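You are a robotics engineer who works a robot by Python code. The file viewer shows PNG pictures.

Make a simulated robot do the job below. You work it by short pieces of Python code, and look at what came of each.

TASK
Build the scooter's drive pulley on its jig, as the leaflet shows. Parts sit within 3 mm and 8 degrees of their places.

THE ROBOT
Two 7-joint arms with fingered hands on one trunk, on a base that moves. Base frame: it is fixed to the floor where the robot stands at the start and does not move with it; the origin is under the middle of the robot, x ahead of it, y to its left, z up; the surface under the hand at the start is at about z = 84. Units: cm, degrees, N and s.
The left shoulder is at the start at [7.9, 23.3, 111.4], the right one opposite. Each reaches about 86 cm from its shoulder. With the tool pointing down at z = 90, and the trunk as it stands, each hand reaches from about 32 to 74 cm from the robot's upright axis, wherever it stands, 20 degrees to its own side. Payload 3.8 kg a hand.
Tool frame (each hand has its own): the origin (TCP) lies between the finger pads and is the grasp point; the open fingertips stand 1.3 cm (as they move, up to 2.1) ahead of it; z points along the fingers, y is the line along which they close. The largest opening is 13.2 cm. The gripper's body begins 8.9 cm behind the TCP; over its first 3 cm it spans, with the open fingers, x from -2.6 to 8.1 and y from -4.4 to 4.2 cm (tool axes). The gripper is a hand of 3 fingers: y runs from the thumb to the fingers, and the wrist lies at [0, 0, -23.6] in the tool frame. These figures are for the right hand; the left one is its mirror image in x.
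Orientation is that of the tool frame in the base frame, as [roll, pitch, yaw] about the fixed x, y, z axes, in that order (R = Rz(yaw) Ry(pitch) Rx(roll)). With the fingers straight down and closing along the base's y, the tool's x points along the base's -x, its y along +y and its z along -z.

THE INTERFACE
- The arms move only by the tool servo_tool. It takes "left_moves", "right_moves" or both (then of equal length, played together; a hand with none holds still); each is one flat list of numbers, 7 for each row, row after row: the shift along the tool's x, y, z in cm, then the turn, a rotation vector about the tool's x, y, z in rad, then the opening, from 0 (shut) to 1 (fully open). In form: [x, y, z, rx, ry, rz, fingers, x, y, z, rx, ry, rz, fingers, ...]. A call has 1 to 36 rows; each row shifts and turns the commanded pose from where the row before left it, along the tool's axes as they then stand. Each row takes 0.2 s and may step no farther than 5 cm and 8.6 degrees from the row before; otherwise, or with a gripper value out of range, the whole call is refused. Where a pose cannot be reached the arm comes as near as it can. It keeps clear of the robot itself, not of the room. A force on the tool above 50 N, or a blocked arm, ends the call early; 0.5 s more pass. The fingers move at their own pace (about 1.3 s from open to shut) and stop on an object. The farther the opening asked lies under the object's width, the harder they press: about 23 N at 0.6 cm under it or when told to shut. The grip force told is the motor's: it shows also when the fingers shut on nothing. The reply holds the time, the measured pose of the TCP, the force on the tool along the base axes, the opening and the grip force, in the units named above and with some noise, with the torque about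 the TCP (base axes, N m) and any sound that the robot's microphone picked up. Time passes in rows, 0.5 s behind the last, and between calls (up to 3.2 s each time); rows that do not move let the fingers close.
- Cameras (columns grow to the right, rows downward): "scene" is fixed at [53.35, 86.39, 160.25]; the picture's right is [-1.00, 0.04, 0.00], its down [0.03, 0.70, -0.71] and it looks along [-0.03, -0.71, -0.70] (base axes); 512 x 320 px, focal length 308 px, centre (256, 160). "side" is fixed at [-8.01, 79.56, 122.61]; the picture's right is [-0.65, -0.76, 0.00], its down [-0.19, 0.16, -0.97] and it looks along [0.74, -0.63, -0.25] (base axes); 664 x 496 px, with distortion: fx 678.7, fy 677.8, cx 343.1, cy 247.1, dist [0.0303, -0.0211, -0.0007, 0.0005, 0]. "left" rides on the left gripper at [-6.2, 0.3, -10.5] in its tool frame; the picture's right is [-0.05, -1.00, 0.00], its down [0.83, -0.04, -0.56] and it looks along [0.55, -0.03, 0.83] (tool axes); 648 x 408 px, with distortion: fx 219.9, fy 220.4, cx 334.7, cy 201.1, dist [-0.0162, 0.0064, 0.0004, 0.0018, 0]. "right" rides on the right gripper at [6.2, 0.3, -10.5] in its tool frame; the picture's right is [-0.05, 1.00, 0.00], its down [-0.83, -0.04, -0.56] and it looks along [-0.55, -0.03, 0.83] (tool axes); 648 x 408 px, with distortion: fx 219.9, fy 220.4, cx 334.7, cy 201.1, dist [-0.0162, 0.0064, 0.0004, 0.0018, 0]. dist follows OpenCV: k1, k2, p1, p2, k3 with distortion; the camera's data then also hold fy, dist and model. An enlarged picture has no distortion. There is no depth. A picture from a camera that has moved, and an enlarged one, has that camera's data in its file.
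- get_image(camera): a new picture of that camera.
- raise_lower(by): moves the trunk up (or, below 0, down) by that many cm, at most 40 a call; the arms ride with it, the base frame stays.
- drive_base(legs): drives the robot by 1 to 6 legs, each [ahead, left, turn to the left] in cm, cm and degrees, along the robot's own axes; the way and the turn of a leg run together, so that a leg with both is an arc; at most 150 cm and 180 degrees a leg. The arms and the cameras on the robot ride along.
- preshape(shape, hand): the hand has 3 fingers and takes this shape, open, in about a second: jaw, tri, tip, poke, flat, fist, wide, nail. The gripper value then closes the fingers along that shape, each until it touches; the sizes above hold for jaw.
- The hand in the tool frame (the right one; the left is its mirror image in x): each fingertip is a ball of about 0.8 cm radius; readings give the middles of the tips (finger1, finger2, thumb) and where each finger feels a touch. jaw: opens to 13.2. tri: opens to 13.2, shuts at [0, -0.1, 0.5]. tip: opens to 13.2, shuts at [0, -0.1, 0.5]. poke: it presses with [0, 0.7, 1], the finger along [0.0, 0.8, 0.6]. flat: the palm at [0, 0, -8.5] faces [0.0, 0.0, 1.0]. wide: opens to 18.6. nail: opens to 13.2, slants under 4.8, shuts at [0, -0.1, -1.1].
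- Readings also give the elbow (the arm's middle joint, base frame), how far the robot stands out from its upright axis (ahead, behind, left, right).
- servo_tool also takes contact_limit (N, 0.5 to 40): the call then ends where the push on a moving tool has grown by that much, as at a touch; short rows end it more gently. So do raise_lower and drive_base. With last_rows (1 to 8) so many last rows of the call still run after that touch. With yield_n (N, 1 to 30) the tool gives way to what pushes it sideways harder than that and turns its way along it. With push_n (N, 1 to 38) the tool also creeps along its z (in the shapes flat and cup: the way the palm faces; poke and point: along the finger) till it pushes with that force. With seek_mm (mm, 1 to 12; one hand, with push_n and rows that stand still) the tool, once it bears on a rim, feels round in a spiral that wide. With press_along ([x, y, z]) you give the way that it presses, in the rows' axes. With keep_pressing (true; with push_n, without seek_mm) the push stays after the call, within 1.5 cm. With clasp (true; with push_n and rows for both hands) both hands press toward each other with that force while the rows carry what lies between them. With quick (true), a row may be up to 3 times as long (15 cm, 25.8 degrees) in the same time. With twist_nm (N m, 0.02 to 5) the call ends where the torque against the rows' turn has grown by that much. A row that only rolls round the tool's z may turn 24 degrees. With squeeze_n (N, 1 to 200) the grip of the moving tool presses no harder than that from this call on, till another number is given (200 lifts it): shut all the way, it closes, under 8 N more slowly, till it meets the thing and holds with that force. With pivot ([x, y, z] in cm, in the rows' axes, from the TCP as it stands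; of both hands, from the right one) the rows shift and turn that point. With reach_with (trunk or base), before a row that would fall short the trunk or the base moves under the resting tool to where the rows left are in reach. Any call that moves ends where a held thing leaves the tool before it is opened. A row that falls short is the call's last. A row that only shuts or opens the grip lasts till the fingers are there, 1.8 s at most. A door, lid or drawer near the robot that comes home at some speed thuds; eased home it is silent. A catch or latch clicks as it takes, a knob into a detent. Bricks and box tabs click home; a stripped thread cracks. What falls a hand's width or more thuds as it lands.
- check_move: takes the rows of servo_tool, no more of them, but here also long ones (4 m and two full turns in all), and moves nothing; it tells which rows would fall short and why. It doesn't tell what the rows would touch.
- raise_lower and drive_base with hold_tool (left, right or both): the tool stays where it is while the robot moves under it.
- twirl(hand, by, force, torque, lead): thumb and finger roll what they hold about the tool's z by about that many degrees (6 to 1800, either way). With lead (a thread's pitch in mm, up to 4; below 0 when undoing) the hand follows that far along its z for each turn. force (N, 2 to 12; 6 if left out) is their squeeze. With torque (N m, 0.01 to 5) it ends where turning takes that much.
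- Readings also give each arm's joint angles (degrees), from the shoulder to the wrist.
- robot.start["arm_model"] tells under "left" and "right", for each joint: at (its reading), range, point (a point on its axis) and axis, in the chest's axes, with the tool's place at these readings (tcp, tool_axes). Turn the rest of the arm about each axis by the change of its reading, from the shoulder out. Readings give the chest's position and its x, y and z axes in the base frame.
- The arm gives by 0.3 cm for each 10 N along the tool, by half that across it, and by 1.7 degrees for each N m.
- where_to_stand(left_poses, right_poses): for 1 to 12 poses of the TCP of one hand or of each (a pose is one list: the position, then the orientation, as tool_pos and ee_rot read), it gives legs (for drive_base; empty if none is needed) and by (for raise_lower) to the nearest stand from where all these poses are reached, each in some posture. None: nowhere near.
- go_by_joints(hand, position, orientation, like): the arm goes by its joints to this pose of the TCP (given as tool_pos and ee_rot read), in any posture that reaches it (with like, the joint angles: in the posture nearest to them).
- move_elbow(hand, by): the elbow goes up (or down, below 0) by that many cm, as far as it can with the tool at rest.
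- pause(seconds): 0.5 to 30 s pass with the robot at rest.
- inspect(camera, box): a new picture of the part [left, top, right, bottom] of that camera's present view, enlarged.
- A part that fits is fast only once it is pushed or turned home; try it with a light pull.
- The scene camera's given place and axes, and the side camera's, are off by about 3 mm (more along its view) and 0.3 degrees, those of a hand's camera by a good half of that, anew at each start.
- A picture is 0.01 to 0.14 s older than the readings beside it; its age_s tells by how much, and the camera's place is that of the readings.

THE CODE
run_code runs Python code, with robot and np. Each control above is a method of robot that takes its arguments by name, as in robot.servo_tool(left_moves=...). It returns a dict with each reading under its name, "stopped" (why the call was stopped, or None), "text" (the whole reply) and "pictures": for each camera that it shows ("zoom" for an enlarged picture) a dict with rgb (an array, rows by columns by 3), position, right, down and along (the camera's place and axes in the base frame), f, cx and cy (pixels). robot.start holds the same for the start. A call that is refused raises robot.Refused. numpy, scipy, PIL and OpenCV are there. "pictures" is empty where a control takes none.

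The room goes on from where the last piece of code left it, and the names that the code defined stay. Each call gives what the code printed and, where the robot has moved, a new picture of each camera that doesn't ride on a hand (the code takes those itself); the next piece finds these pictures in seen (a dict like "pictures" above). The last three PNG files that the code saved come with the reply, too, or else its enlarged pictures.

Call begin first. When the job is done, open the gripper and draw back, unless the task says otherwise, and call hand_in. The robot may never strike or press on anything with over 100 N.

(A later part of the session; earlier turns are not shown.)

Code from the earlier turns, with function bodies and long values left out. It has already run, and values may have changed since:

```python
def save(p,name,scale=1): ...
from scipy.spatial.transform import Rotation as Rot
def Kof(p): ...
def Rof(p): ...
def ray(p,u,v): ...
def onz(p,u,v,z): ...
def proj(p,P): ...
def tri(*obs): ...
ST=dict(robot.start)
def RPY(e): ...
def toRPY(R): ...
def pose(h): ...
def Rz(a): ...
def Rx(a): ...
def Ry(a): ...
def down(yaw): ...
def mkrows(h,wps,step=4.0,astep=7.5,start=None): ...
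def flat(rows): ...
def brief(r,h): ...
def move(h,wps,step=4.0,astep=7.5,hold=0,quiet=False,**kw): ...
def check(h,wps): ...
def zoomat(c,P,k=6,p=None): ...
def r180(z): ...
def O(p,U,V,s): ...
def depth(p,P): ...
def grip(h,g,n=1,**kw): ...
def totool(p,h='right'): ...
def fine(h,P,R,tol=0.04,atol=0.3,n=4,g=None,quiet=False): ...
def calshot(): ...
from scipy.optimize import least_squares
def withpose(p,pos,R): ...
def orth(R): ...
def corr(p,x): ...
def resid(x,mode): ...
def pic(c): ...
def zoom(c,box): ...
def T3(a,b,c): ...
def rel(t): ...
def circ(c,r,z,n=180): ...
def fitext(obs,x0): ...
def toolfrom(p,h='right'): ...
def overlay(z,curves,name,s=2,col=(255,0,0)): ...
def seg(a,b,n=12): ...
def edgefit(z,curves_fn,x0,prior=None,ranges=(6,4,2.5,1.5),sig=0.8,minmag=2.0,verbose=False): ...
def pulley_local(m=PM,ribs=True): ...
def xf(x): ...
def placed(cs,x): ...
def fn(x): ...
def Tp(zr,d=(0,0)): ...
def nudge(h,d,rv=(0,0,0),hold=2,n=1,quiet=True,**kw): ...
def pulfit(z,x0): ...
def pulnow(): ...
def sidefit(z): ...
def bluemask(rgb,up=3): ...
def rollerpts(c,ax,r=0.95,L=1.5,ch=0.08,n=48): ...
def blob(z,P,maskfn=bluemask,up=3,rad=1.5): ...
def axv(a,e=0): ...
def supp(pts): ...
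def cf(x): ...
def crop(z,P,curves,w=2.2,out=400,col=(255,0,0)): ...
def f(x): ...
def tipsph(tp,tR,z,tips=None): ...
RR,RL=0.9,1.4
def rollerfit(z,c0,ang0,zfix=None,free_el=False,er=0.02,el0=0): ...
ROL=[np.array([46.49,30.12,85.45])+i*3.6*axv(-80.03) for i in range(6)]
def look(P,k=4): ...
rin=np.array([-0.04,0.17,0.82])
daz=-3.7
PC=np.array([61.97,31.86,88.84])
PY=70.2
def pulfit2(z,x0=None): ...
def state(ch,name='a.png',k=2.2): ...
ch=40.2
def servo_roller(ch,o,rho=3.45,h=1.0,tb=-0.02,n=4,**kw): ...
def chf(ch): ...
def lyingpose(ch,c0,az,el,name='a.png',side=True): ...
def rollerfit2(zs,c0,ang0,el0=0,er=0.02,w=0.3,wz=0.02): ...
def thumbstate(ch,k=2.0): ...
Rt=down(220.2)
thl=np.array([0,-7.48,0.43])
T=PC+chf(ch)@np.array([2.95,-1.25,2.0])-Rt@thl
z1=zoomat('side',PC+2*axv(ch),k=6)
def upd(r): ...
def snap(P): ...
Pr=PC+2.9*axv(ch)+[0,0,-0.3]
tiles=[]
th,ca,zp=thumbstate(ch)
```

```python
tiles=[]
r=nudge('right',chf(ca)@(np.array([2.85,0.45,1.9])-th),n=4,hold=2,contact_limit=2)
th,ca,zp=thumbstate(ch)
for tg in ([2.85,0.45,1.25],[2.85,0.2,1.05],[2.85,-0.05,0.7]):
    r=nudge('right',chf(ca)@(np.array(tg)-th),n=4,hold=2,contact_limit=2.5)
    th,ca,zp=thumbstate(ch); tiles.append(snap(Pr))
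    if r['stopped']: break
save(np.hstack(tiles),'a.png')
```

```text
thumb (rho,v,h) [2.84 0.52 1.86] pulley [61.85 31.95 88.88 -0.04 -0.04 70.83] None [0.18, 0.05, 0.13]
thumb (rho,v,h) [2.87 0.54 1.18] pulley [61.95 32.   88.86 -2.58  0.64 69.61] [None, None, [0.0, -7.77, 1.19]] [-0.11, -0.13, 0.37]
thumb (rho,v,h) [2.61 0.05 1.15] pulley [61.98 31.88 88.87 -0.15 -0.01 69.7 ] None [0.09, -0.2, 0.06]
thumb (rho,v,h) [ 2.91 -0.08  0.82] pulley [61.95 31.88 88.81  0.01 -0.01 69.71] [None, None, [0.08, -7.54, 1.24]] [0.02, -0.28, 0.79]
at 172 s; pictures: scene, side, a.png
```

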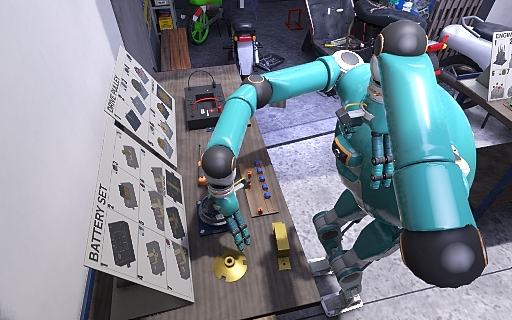

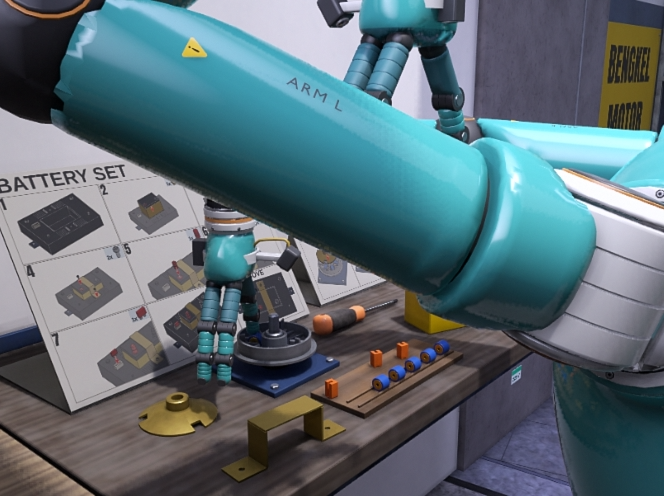

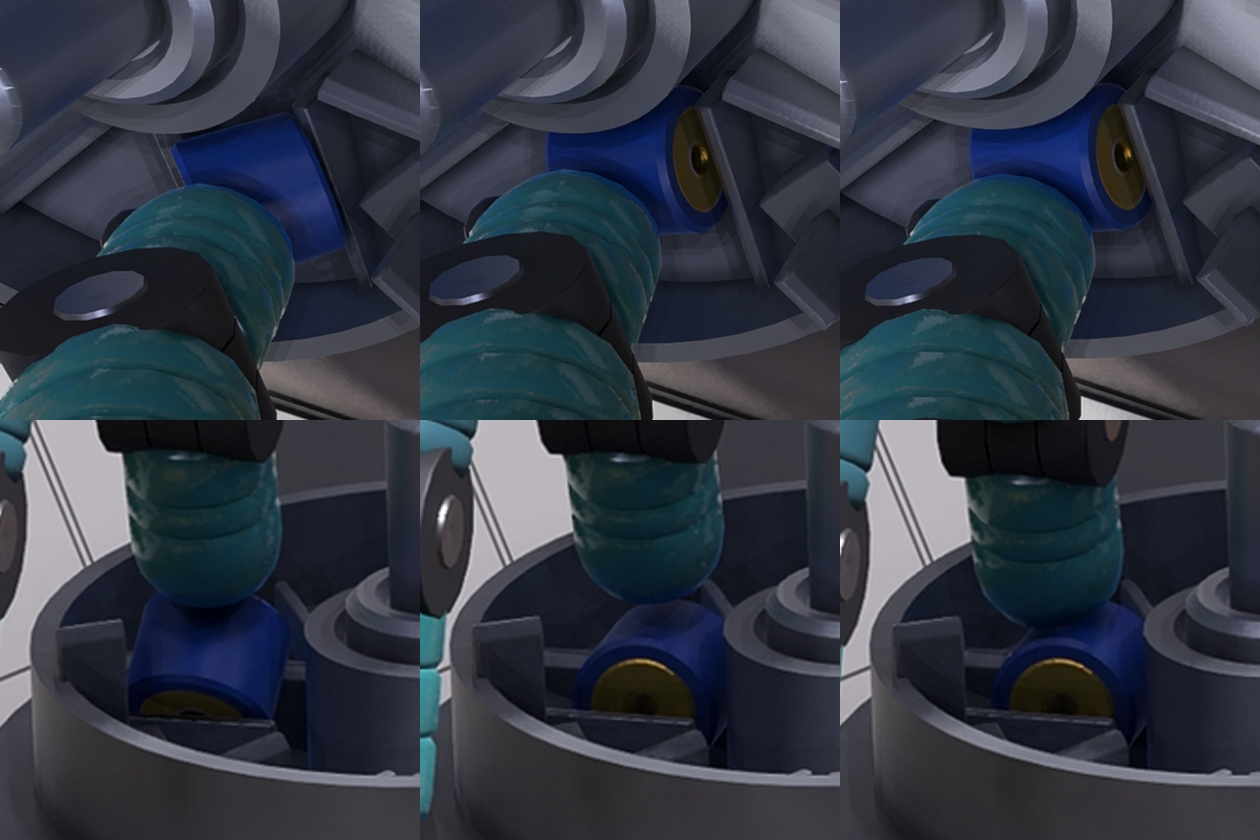

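```python
r=nudge('right',[0,0,4],n=4,hold=0)
r=move('right',[(PC+5*axv(ch)+[0,0,7],down(220.2),1.0)],step=2,hold=3)
xr,xp=lyingpose(ch,PC+2.6*axv(ch)+[0,0,-0.9],ch-90,0)
PY=xp[5]
```

```text
t=175.1 right pos [65.66 35.01 95.73] rot [ 180.    -0.4 -139.9] F [ 0.6 -0.7  0.3] w 13.16 grip 0.0 | stopped: None
   >> right joints allow a turn about the tool's z of: [240.0, -100.0]
pulley [61.91 31.88 88.76 -0.01 -0.09 69.65] roller in channel frame [ 2.57 -0.03 -0.81] az -87.40034956337098 el -8.122544217571264 [-0.02  0.01]
at 175 s; pictures: scene, side, a.png
```

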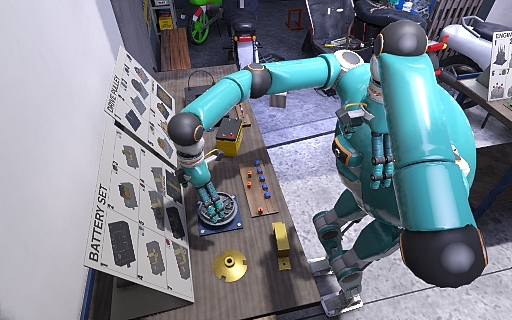

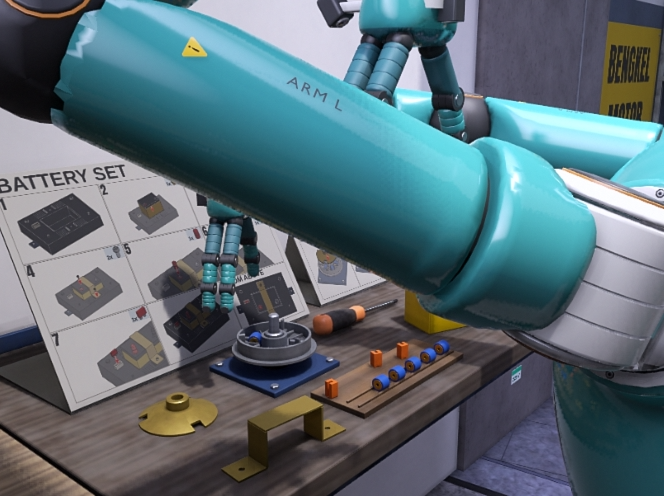

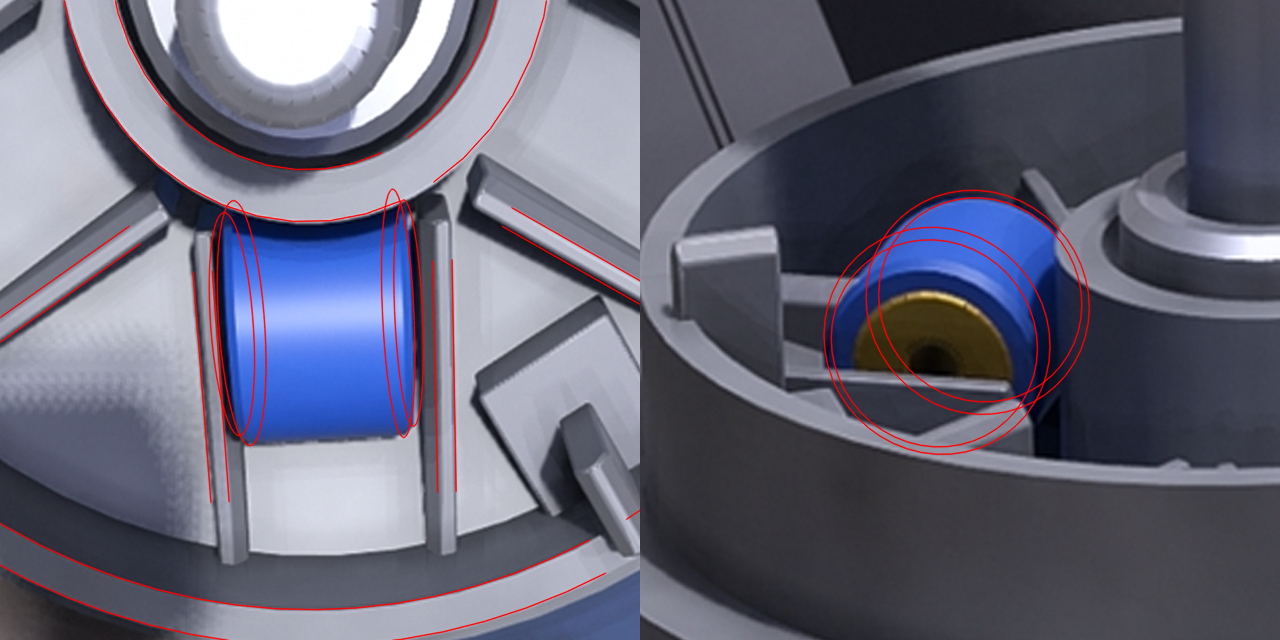

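```python
def pick_roller(i,dz=1.07,yaw=190):
    global rin,daz
    Rk=down(yaw); P=ROL[i]
    p_,R_=pose('right')
    if p_[2]<95: nudge('right',[0,0,95.5-p_[2]],n=3,hold=0)
    r=move('right',[(np.r_[P[:2],95],Rk,0.14)],step=2.5,quiet=True,squeeze_n=10)
    r=move('right',[(P+[0,0,2.9],Rk,0.14)],step=2,hold=3,quiet=True)
    for k,(hh,n) in enumerate([(2.5,1),(dz+0.25,4),(dz,1)]):
        z,tp,tR=look(P); x,e=rollerfit(z,P,100,zfix=85.45); print(' roller in tool',tR.T@(x[:3]-tp),'az',round(x[3],1),ST.get('right_touch'))
        tgt=x[:3]+[0,0,hh]+0.0*tR[:,1]+0.04*tR[:,0]
        r=nudge('right',tgt-tp,n=n,hold=2,contact_limit=3)
    z,tp,tR=look(P); x,e=rollerfit(z,P,100,zfix=85.45); print(' before closing',tR.T@(x[:3]-tp),ST['right_fingertips'],ST.get('right_touch'))
    t0=crop(z,x[:3],[],w=3,out=420)
    r=grip('right',0,n=4,squeeze_n=5)
    z,tp,tR=look(P); t1=crop(z,x[:3],[],w=3,out=420)
    r=nudge('right',[0,0,0.6],n=3,hold=0); r=nudge('right',[0,0,3],n=3,hold=0)
    r=move('right',[([50,29,92],down(146),0)],step=2,astep=5,hold=3,quiet=True); print(r['right_fingertips'],r.get('right_touch'),r['right_finger_force'])
    z,tp,tR=look(pose('right')[0]-[0,0,0.9],k=5); c0=tp+tR@np.array([-0.05,0.1,0.9]); z1=zoomat('side',c0,k=6)
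    x=rollerfit2([z,z1],c0,toRPY(tR)[2]-90,w=0.15); rin=tR.T@(x[:3]-tp); daz=(x[3]-(toRPY(tR)[2]-90)+90)%180-90
    print('in tool',rin,'daz',daz,'el',x[4],x[5:])
    save(np.hstack([t0,t1]),'a.png')
    save(np.hstack([crop(z,x[:3],rollerpts(x[:3],axv(x[3],x[4]),RR,RL),w=2,out=560),crop(z1,x[:3],rollerpts(x[:3]+Rof(z1)@np.r_[x[5:7],0],axv(x[3],x[4]),RR,RL),w=2,out=560)]),'b.png')
pick_roller(1)
```

```text
roller in tool [-0.03 -0.53  3.  ] az 99.9 None
 roller in tool [-0.07  0.07  2.45] az 99.9 None
 roller in tool [-0.04  0.06  1.19] az 99.8 None
 before closing [-0.03 -0.03  1.26] [[1.18, 1.73, 0.49], [-1.16, 1.79, 0.44], [0.02, -1.77, 0.47]] None
t=183.2 right pos [47.22 26.27 86.62] rot [ 179.5   -0.1 -170. ] F [ 0.6 -0.1  1.2] w 0.91 grip 4.9 | stopped: None
   >> right joints allow a turn about the tool's z of: [160.0, -180.0]
{'right_fingertips': [[1.12, 1.36, 0.51], [-1.2, 1.22, 0.56], [0.03, -1.2, 0.45]], 'right_touch': [[0.79, 0.78, 0.67], [-0.65, 0.74, 0.49], [0.09, -0.6, 0.38]]}
[[1.12, 1.36, 0.51], [-1.2, 1.22, 0.56], [0.03, -1.2, 0.45]] [[0.9, 0.78, 0.72], [-0.68, 0.79, 0.55], [-0.03, -0.62, 0.43]] 5.2
in tool [-0.    0.    1.16] daz 0.24679910949231498 el -7.106832136846547 [-0.04 -0.01]
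at 188 s; pictures: scene, side, a.png, b.png
```

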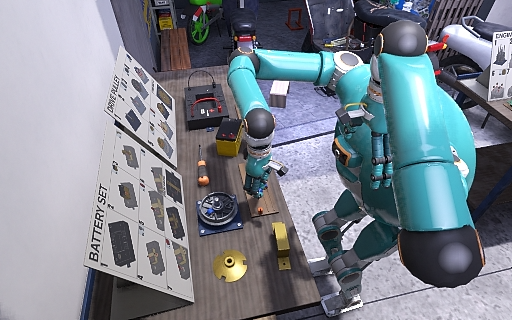

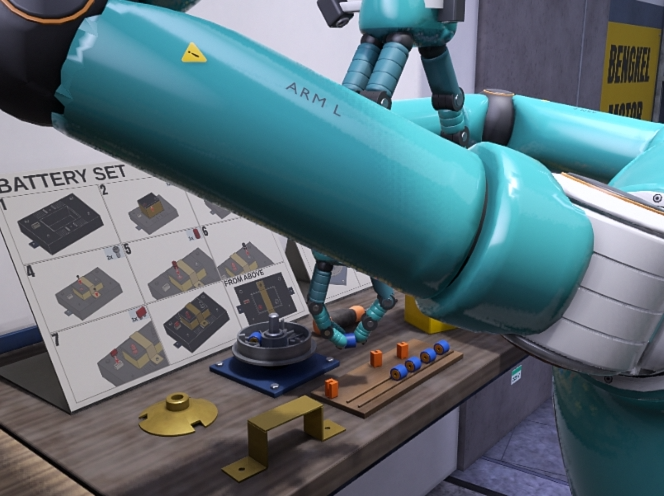

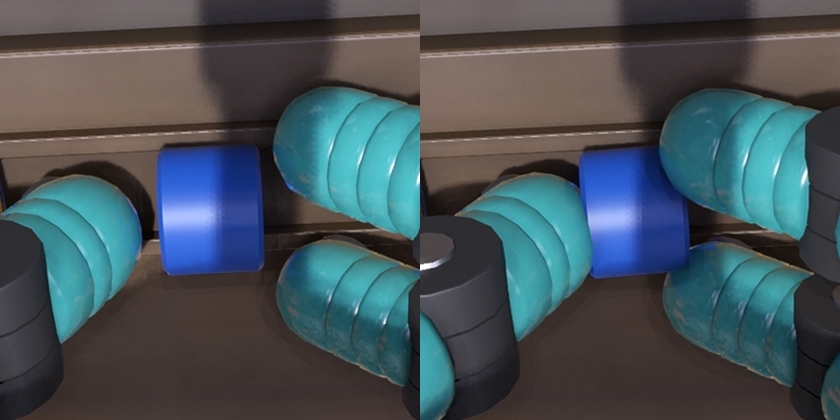

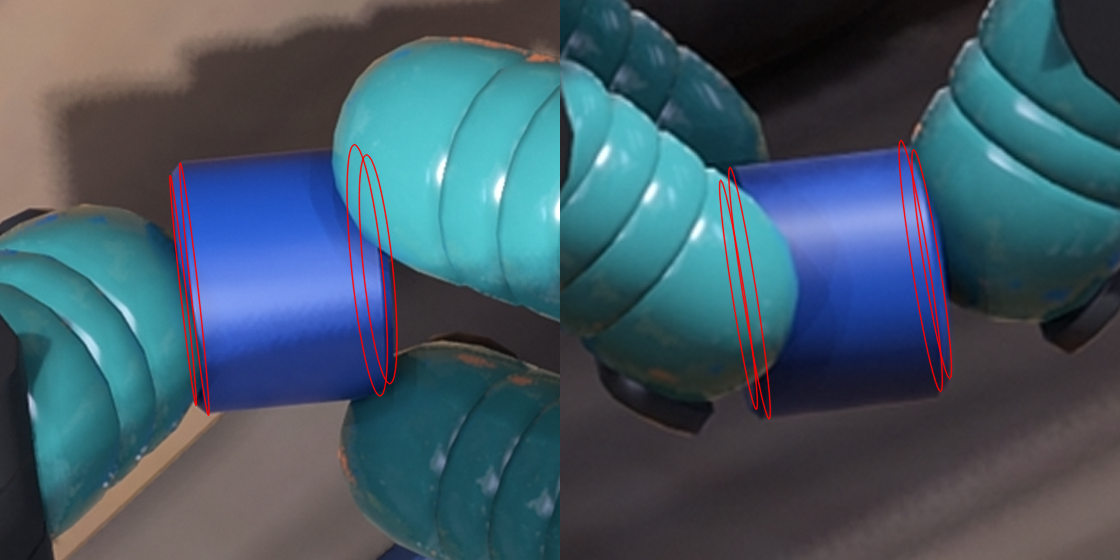

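```python
def setaxis(el):
    global ain
    p=pic('right'); tp,tR=toolfrom(p); ain=tR.T@axv(toRPY(tR)[2]-90+daz,el)
setaxis(-7.1)
def azel(a): return np.degrees(np.arctan2(a[1],a[0])),np.degrees(np.arcsin(a[2]))
def toolfor(ch,side,el):
    az=ch+90*side; R0=down(az+90); a0,e0=azel(R0@ain); R0=Rz(az-a0)@R0
    return Rot.from_rotvec(np.radians(el-e0)*axv(az-90)).as_matrix()@R0
def state(ch,side,name='a.png',k=2.0):
    p=pic('right'); tp,tR=toolfrom(p)
    z=zoomat('right',(PC+tp)/2,k=k,p=p); xp=pulfit2(z)
    c0=tp+tR@rin; zr=zoomat('right',c0,k=5,p=p); az0,el0=azel(tR@ain)
    x,e=rollerfit(zr,c0,az0,zfix=c0[2],el0=el0)
    ca=ch+(xp[5]-PY); d=x[:3]-xp[:3]
    out=dict(rho=d@axv(ca),tan=d@axv(ca+90*side),h=d[2],ang=(x[3]-ca)%180-90,el=x[4],ca=ca)
    print({k:round(float(v),2) for k,v in out.items()},'pulley',xp, ST.get('right_touch'))
    if name: overlay(z,placed(pulley_local(),xp)+rollerpts(x[:3],axv(x[3],x[4]),RR,RL),name)
    return out
def servo_roller(ch,side,o,rho=3.4,h=1.0,tb=0.03,n=5,tol=0.035,**kw):
    for i in range(n):
        if abs(o['tan']-tb)<tol and abs(o['rho']-rho)<0.13 and abs(o['h']-h)<0.12 and abs(o['ang'])<2: break
        d=(rho-o['rho'])*axv(o['ca'])+(tb-o['tan'])*axv(o['ca']+90*side)+np.array([0,0,h-o['h']])
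        if np.linalg.norm(d)<0.25: d*=0.6
        r=nudge('right',d,rv=(0,0,-o['ang'] if abs(o['ang'])>1.5 else 0),n=max(1,int(np.linalg.norm(d)/0.35)),hold=2,contact_limit=2.5)
        o=state(ch,side)
        if r['stopped']: break
    return o
ch=PY+150; side=-1; Rr=toolfor(ch,side,4); print(toRPY(Rr),azel(Rr@ain))
T=PC+3.4*axv(ch)+[0,0,2.0]-Rr@rin
r=move('right',[([53,30,96],down(185),0),([T[0],T[1],96],Rr,0)],step=2,astep=6)
r=move('right',[(T,Rr,0)],step=1.5,hold=3)
o=state(ch,side)
o=servo_roller(ch,side,o,h=0.6)
z1=zoomat('side',PC+2*axv(ch),k=6); save(z1,'b.png',1.5)
```

```text
[ 169.15   -0.05 -140.6 ] (np.float64(129.64725197884093), np.float64(4.0000000000000036))
t=190.8 right pos [59.41 29.69 96.15] rot [ 169.3    0.  -140.5] F [-0.3  1.1 -0.8] w 0.91 grip 4.7 | stopped: None
   >> right joints allow a turn about the tool's z of: [230.0, -120.0]
t=192.1 right pos [59.59 29.37 91.85] rot [ 169.5    0.  -140.7] F [-0.4  0.3  0.2] w 0.91 grip 5.3 | stopped: None
   >> right joints allow a turn about the tool's z of: [250.0, -120.0]
{'rho': 3.4, 'tan': -0.23, 'h': 1.85, 'ang': 0.25, 'el': 3.77, 'ca': 219.56} pulley [61.95 31.9  88.82 -0.28  0.01 69.56] [[0.75, 0.84, 0.56], [-0.71, 0.77, 0.59], [-0.02, -0.68, 0.44]]
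{'rho': 3.42, 'tan': 0.06, 'h': 0.66, 'ang': 0.26, 'el': 3.8, 'ca': 219.54} pulley [62.03 32.01 88.77 -0.06 -0.22 69.54] [[0.8, 0.8, 0.63], [-0.71, 0.79, 0.55], [0.02, -0.55, 0.36]]
at 193 s; pictures: scene, side, a.png, b.png
```

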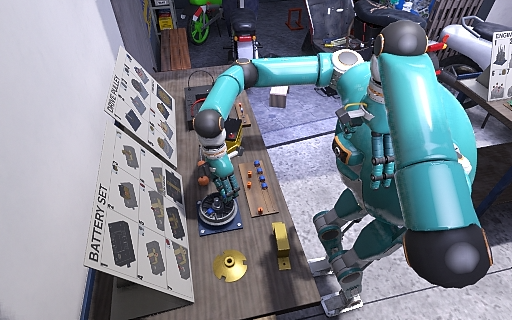

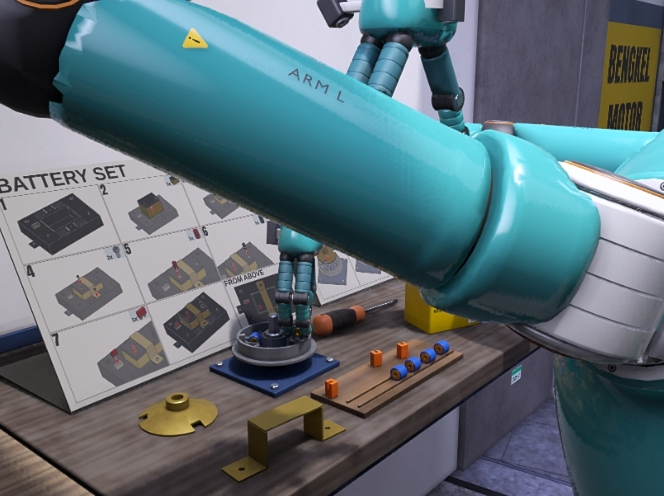

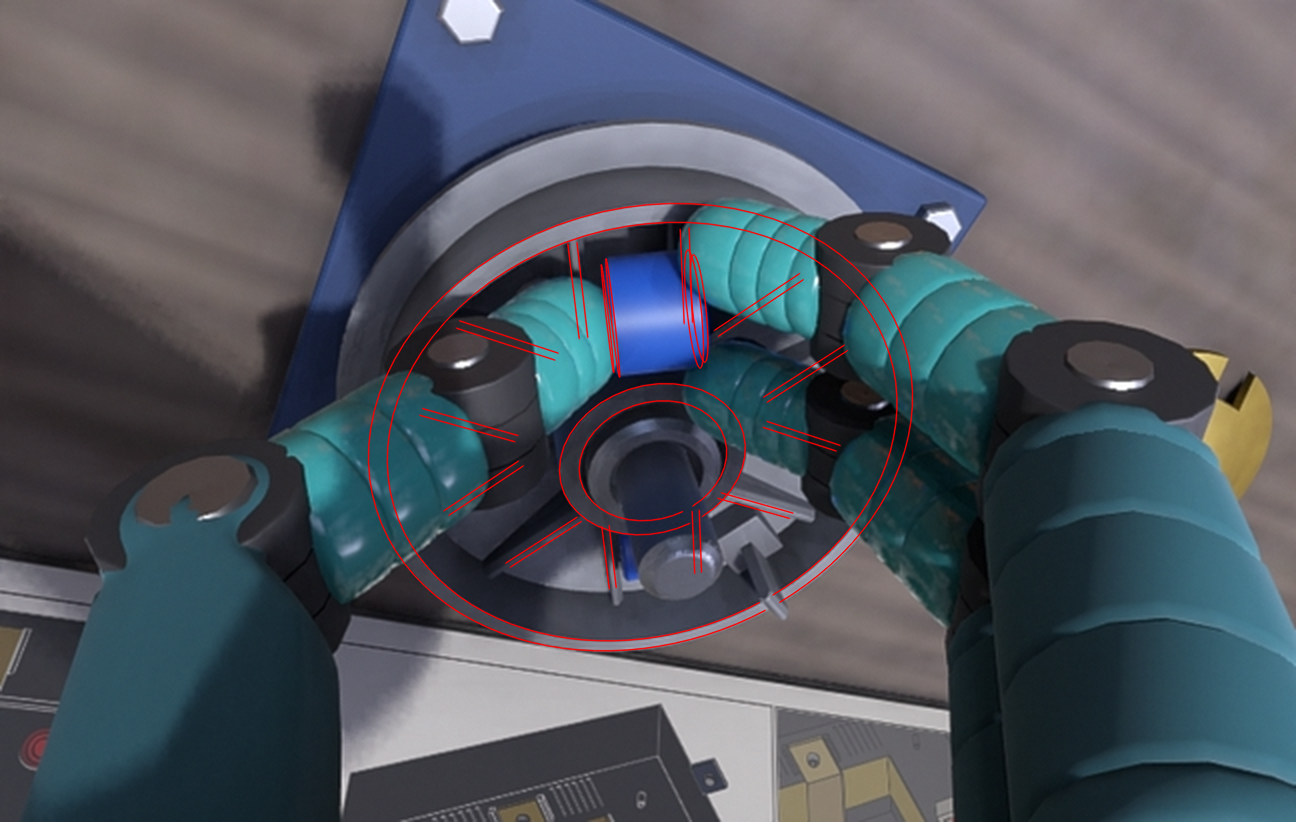

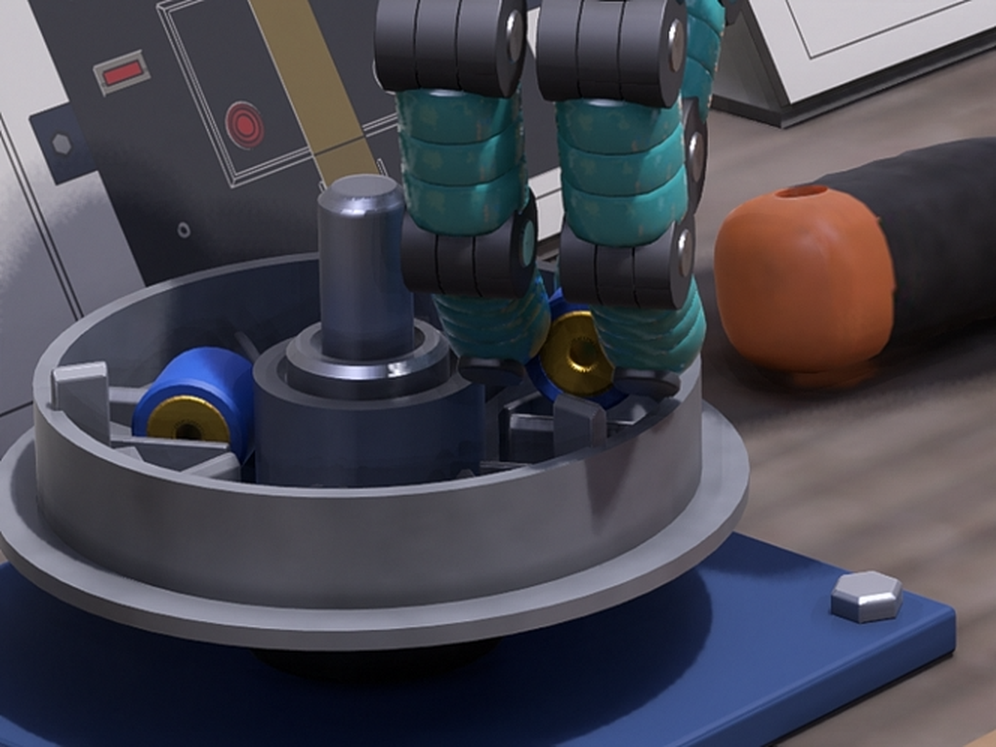

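```python
def release_roller(ch,side,g=0.14):
    r=grip('right',g,n=3,squeeze_n=20)
    r=nudge('right',[0,0,4],n=4,hold=2)
    p=pic('right'); z=zoomat('right',PC+1*axv(ch),k=2.2,p=p); save(z,'a.png',2)
    z1=zoomat('side',PC,k=6); save(z1,'b.png',1.5)
o=servo_roller(ch,side,o,h=0.4,tb=0.04)
if abs(o['tan']-0.04)<0.05: release_roller(ch,side)
```

```text
{'rho': 3.42, 'tan': 0.07, 'h': 0.46, 'ang': 0.32, 'el': 3.7, 'ca': 219.72} pulley [61.98 32.   88.79 -0.1  -0.04 69.72] [[0.82, 0.78, 0.63], [-0.73, 0.77, 0.56], [-0.03, -0.64, 0.46]]
t=195.5 right pos [59.45 29.53 90.37] rot [ 169.5    0.  -140.7] F [-0.3 -0.3 -1.1] w 1.74 grip 0.0 | stopped: None
   >> right joints allow a turn about the tool's z of: [250.0, -120.0]
{'right_fingertips': [[1.22, 1.72, 0.53], [-1.22, 1.65, 0.62], [-0.02, -1.72, 0.45]]}
at 197 s; pictures: scene, side, a.png, b.png
```

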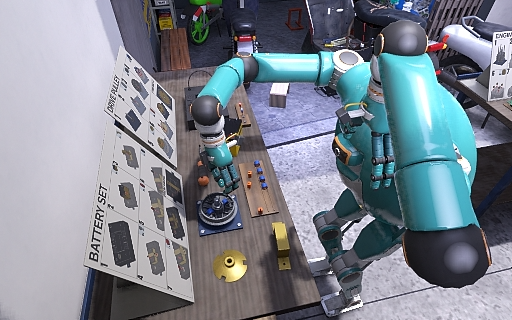

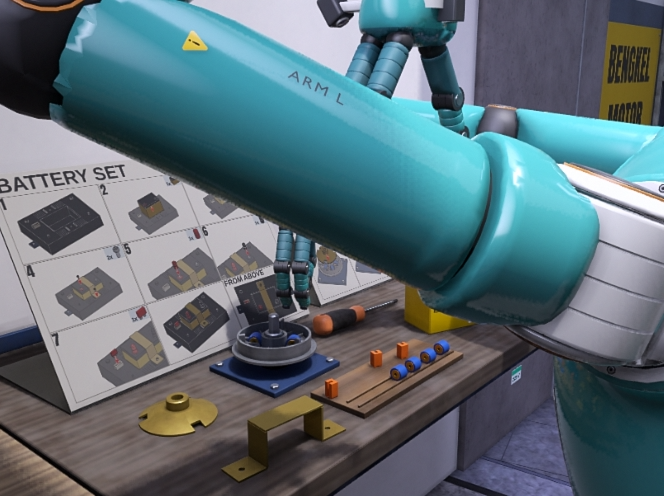

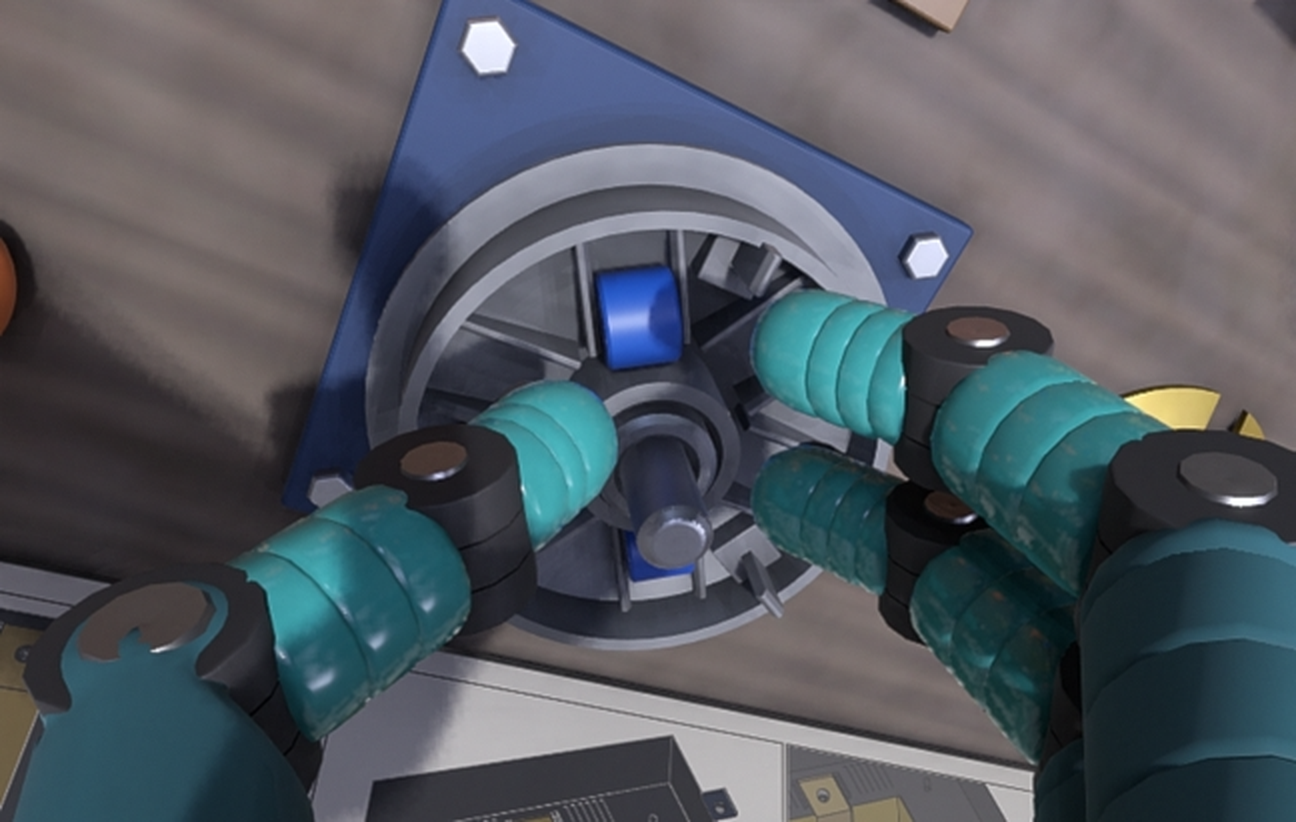

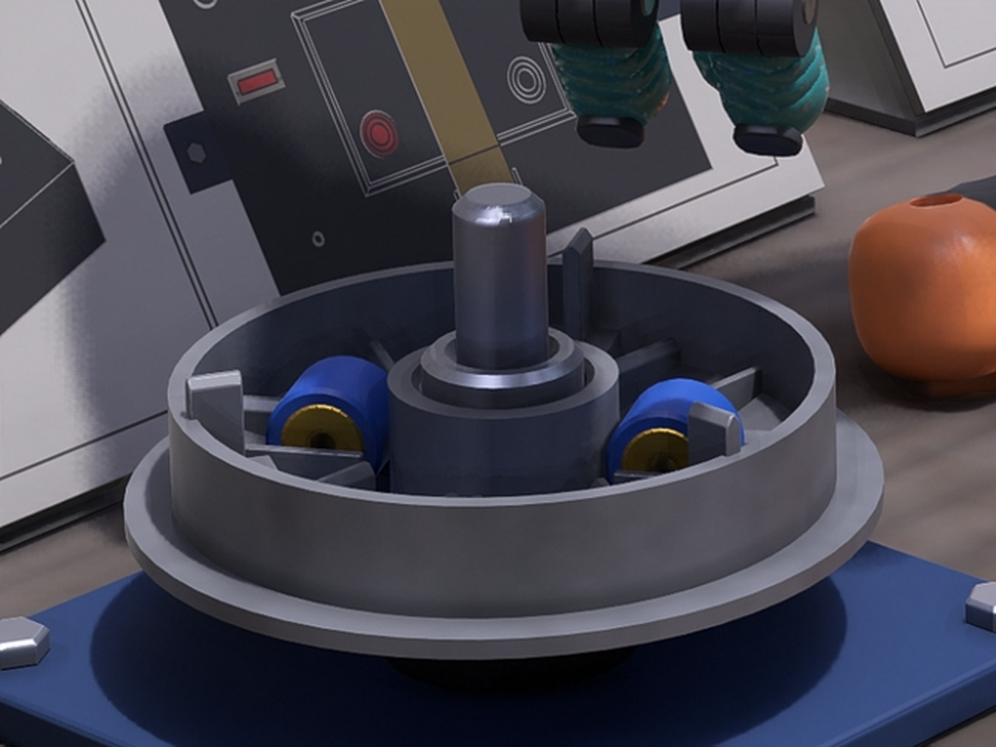

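```python
def pick_roller(i,dz=1.18,yaw=190):
    global rin,daz,ain
    Rk=down(yaw); P=ROL[i]
    p_,R_=pose('right')
    if p_[2]<95: nudge('right',[0,0,95.5-p_[2]],n=3,hold=0)
    r=move('right',[(np.r_[P[:2],95],Rk,0.14)],step=2.5,hold=2,quiet=True,squeeze_n=10)
    r=move('right',[(P+[0,0,2.9],Rk,0.14)],step=2,hold=3,quiet=True)
    for k in range(5):
        z,tp,tR=look(P); x,e=rollerfit(z,P,100,zfix=85.45); q=tR.T@(x[:3]-tp); print(' roller in tool',q,'az',round(x[3],1),ST.get('right_touch'))
        if k>1 and abs(q[2]-dz)<0.1 and abs(q[0]+0.03)<0.09 and abs(q[1])<0.12: break
        if k==4: break
        tgt=x[:3]+[0,0,2.5 if k==0 else dz]+0.03*tR[:,0]
        r=nudge('right',tgt-tp,n=4 if k==1 else 1,hold=2,contact_limit=3)
    t0=crop(z,x[:3],[],w=3,out=420)
    r=grip('right',0,n=4,squeeze_n=5)
    z,tp,tR=look(P); t1=crop(z,x[:3],[],w=3,out=420)
    r=nudge('right',[0,0,0.6],n=3,hold=0); r=nudge('right',[0,0,3.5],n=3,hold=0)
    r=move('right',[([50,29,92],down(146),0)],step=2,astep=5,hold=3,quiet=True); print(r['right_fingertips'],r.get('right_touch'),r['right_finger_force'])
    z,tp,tR=look(pose('right')[0]-[0,0,1.1],k=5); c0=tp+tR@np.array([0,0.05,1.1]); z1=zoomat('side',c0,k=6)
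    x=rollerfit2([z,z1],c0,toRPY(tR)[2]-90,el0=-4,w=0.15); rin=tR.T@(x[:3]-tp); daz=(x[3]-(toRPY(tR)[2]-90)+90)%180-90; ain=tR.T@axv(x[3],x[4])
    print('in tool',rin,'daz',daz,'el',x[4],x[5:])
    save(np.hstack([t0,t1]),'a.png')
    save(np.hstack([crop(z,x[:3],rollerpts(x[:3],axv(x[3],x[4]),RR,RL),w=2,out=560),crop(z1,x[:3],rollerpts(x[:3]+Rof(z1)@np.r_[x[5:7],0],axv(x[3],x[4]),RR,RL),w=2,out=560)]),'b.png')
pick_roller(2)
```

```text
roller in tool [-0.09 -0.38  2.88] az 100.0 None
 roller in tool [-0.03 -0.02  2.44] az 100.0 None
 roller in tool [-0.01 -0.02  1.34] az 99.7 None
 roller in tool [ 0.05 -0.02  1.07] az 99.8 [None, [-0.78, 1.57, 1.43], None]
 roller in tool [0.01 0.01 1.22] az 100.7 None
t=206.5 right pos [47.96 22.66 86.59] rot [ 179.9    0.1 -169.8] F [ 0.6 -0.1  0.5] w 0.79 grip 4.0 | stopped: None
   >> right joints allow a turn about the tool's z of: [160.0, -170.0]
{'right_fingertips': [[1.23, 1.21, 0.63], [-1.18, 1.17, 0.51], [0.06, -1.25, 0.39]], 'right_touch': [[0.76, 0.68, 0.7], [-0.65, 0.72, 0.68], [-0.04, -0.58, 0.38]]}
[[1.23, 1.21, 0.63], [-1.2, 1.16, 0.58], [0.06, -1.25, 0.39]] [[0.83, 0.69, 0.71], [-0.58, 0.67, 0.76], [0.05, -0.57, 0.48]] 4.9
in tool [ 0.08 -0.02  1.14] daz 4.469134014475699 el -3.6652022181268196 [-0.13 -0.03]
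at 211 s; pictures: scene, side, a.png, b.png
```

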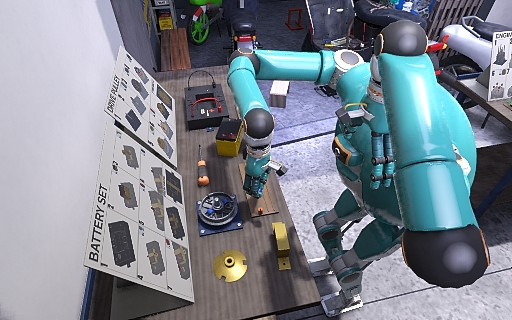

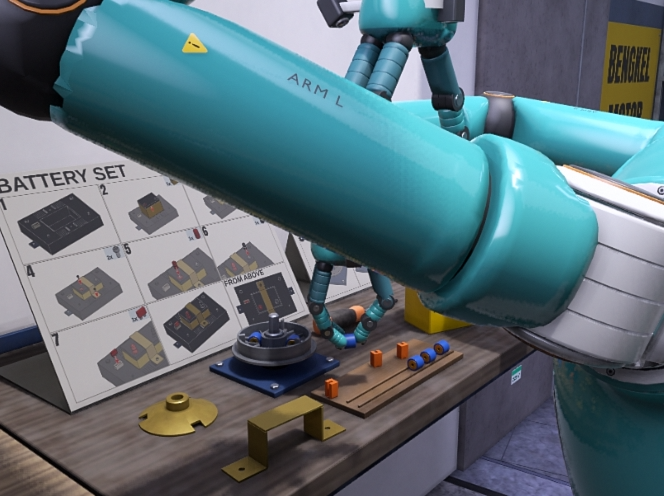

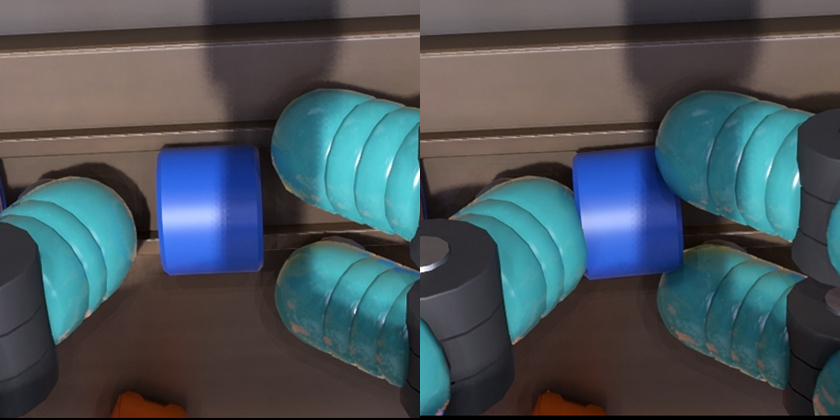

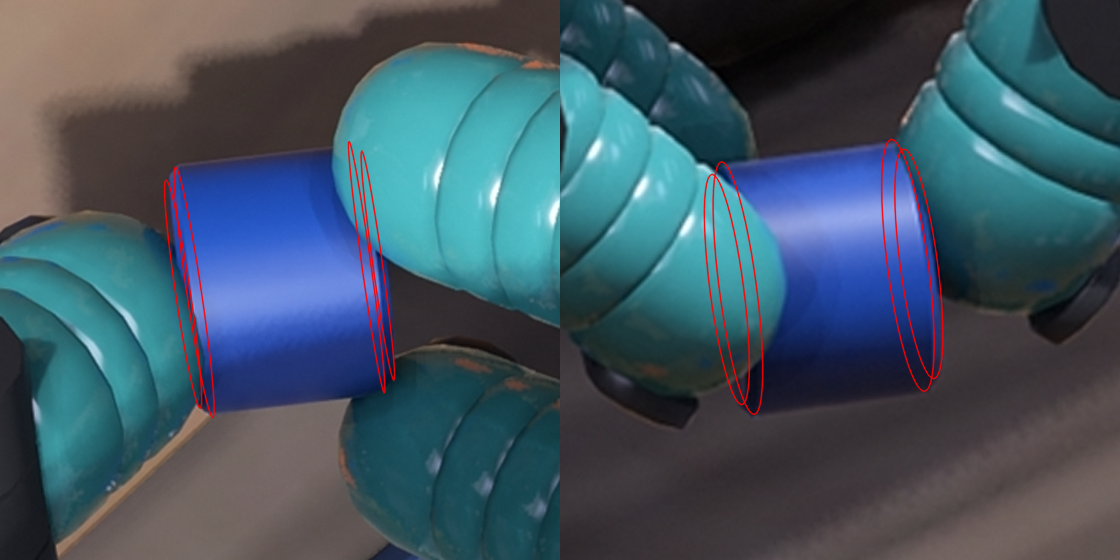

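```python
daz=3.0; setaxis(-5.4); rin=rin+[0,0.02,0]
def place_roller(ch,side,via=None,auto=True):
    Rr=toolfor(ch,side,4.5); print(toRPY(Rr))
    T=PC+3.4*axv(ch)+[0,0,2.0]-Rr@rin
    r=move('right',[([52,30,96],None,0)]+(via or [])+[([T[0],T[1],96],Rr,0)],step=2,astep=6)
    r=move('right',[(T,Rr,0)],step=1.5,hold=3)
    o=state(ch,side)
    o=servo_roller(ch,side,o,h=0.9,tb=0.04,tol=0.1,n=2)
    o=servo_roller(ch,side,o,h=0.46,tb=0.05)
    z1=zoomat('side',PC+2*axv(ch),k=6); save(z1,'b.png',1.5)
    return o
ch=PY+30; side=-1
o=place_roller(ch,side)
```

```text
[170.25  -0.51  96.7 ]
t=213.9 right pos [61.27 35.25 96.06] rot [170.1  -0.8  96.6] F [ 1.   0.5 -0.5] w 0.73 grip 5.0 | stopped: None
   >> right joints allow a turn about the tool's z of: [90.0, -250.0]
t=215.2 right pos [61.1  34.94 91.82] rot [170.4  -0.1  96.8] F [ 0.1 -1.2 -0.6] w 0.78 grip 5.2 | stopped: None
   >> right joints allow a turn about the tool's z of: [90.0, -250.0]
{'rho': 3.3, 'tan': -0.14, 'h': 2.01, 'ang': -1.65, 'el': 4.52, 'ca': 99.62} pulley [62.03 31.88 88.76 -0.24  0.03 69.62] [[0.81, 0.71, 0.63], [-0.67, 0.71, 0.71], [-0.02, -0.57, 0.51]]
{'rho': 3.45, 'tan': -0.22, 'h': 0.65, 'ang': 2.88, 'el': 4.31, 'ca': 99.28} pulley [62.02 31.84 88.85  2.62  2.33 69.28] [[0.76, 0.66, 0.61], [-0.58, 0.7, 0.71], [-0.02, -0.57, 0.47]]
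{'rho': 3.22, 'tan': 0.24, 'h': 1.08, 'ang': -2.46, 'el': 4.3, 'ca': 99.75} pulley [62.01 31.96 88.78  0.27  0.05 69.75] [[0.85, 0.7, 0.62], [-0.7, 0.71, 0.62], [0.03, -0.6, 0.51]]
{'rho': 3.47, 'tan': 0.07, 'h': 0.4, 'ang': 1.64, 'el': 4.29, 'ca': 99.65} pulley [61.83 31.73 88.77  0.03  0.11 69.65] [[0.85, 0.72, 0.63], [-0.78, 0.62, 0.74], [-0.05, -0.6, 0.44]]
at 218 s; pictures: scene, side, a.png, b.png
```

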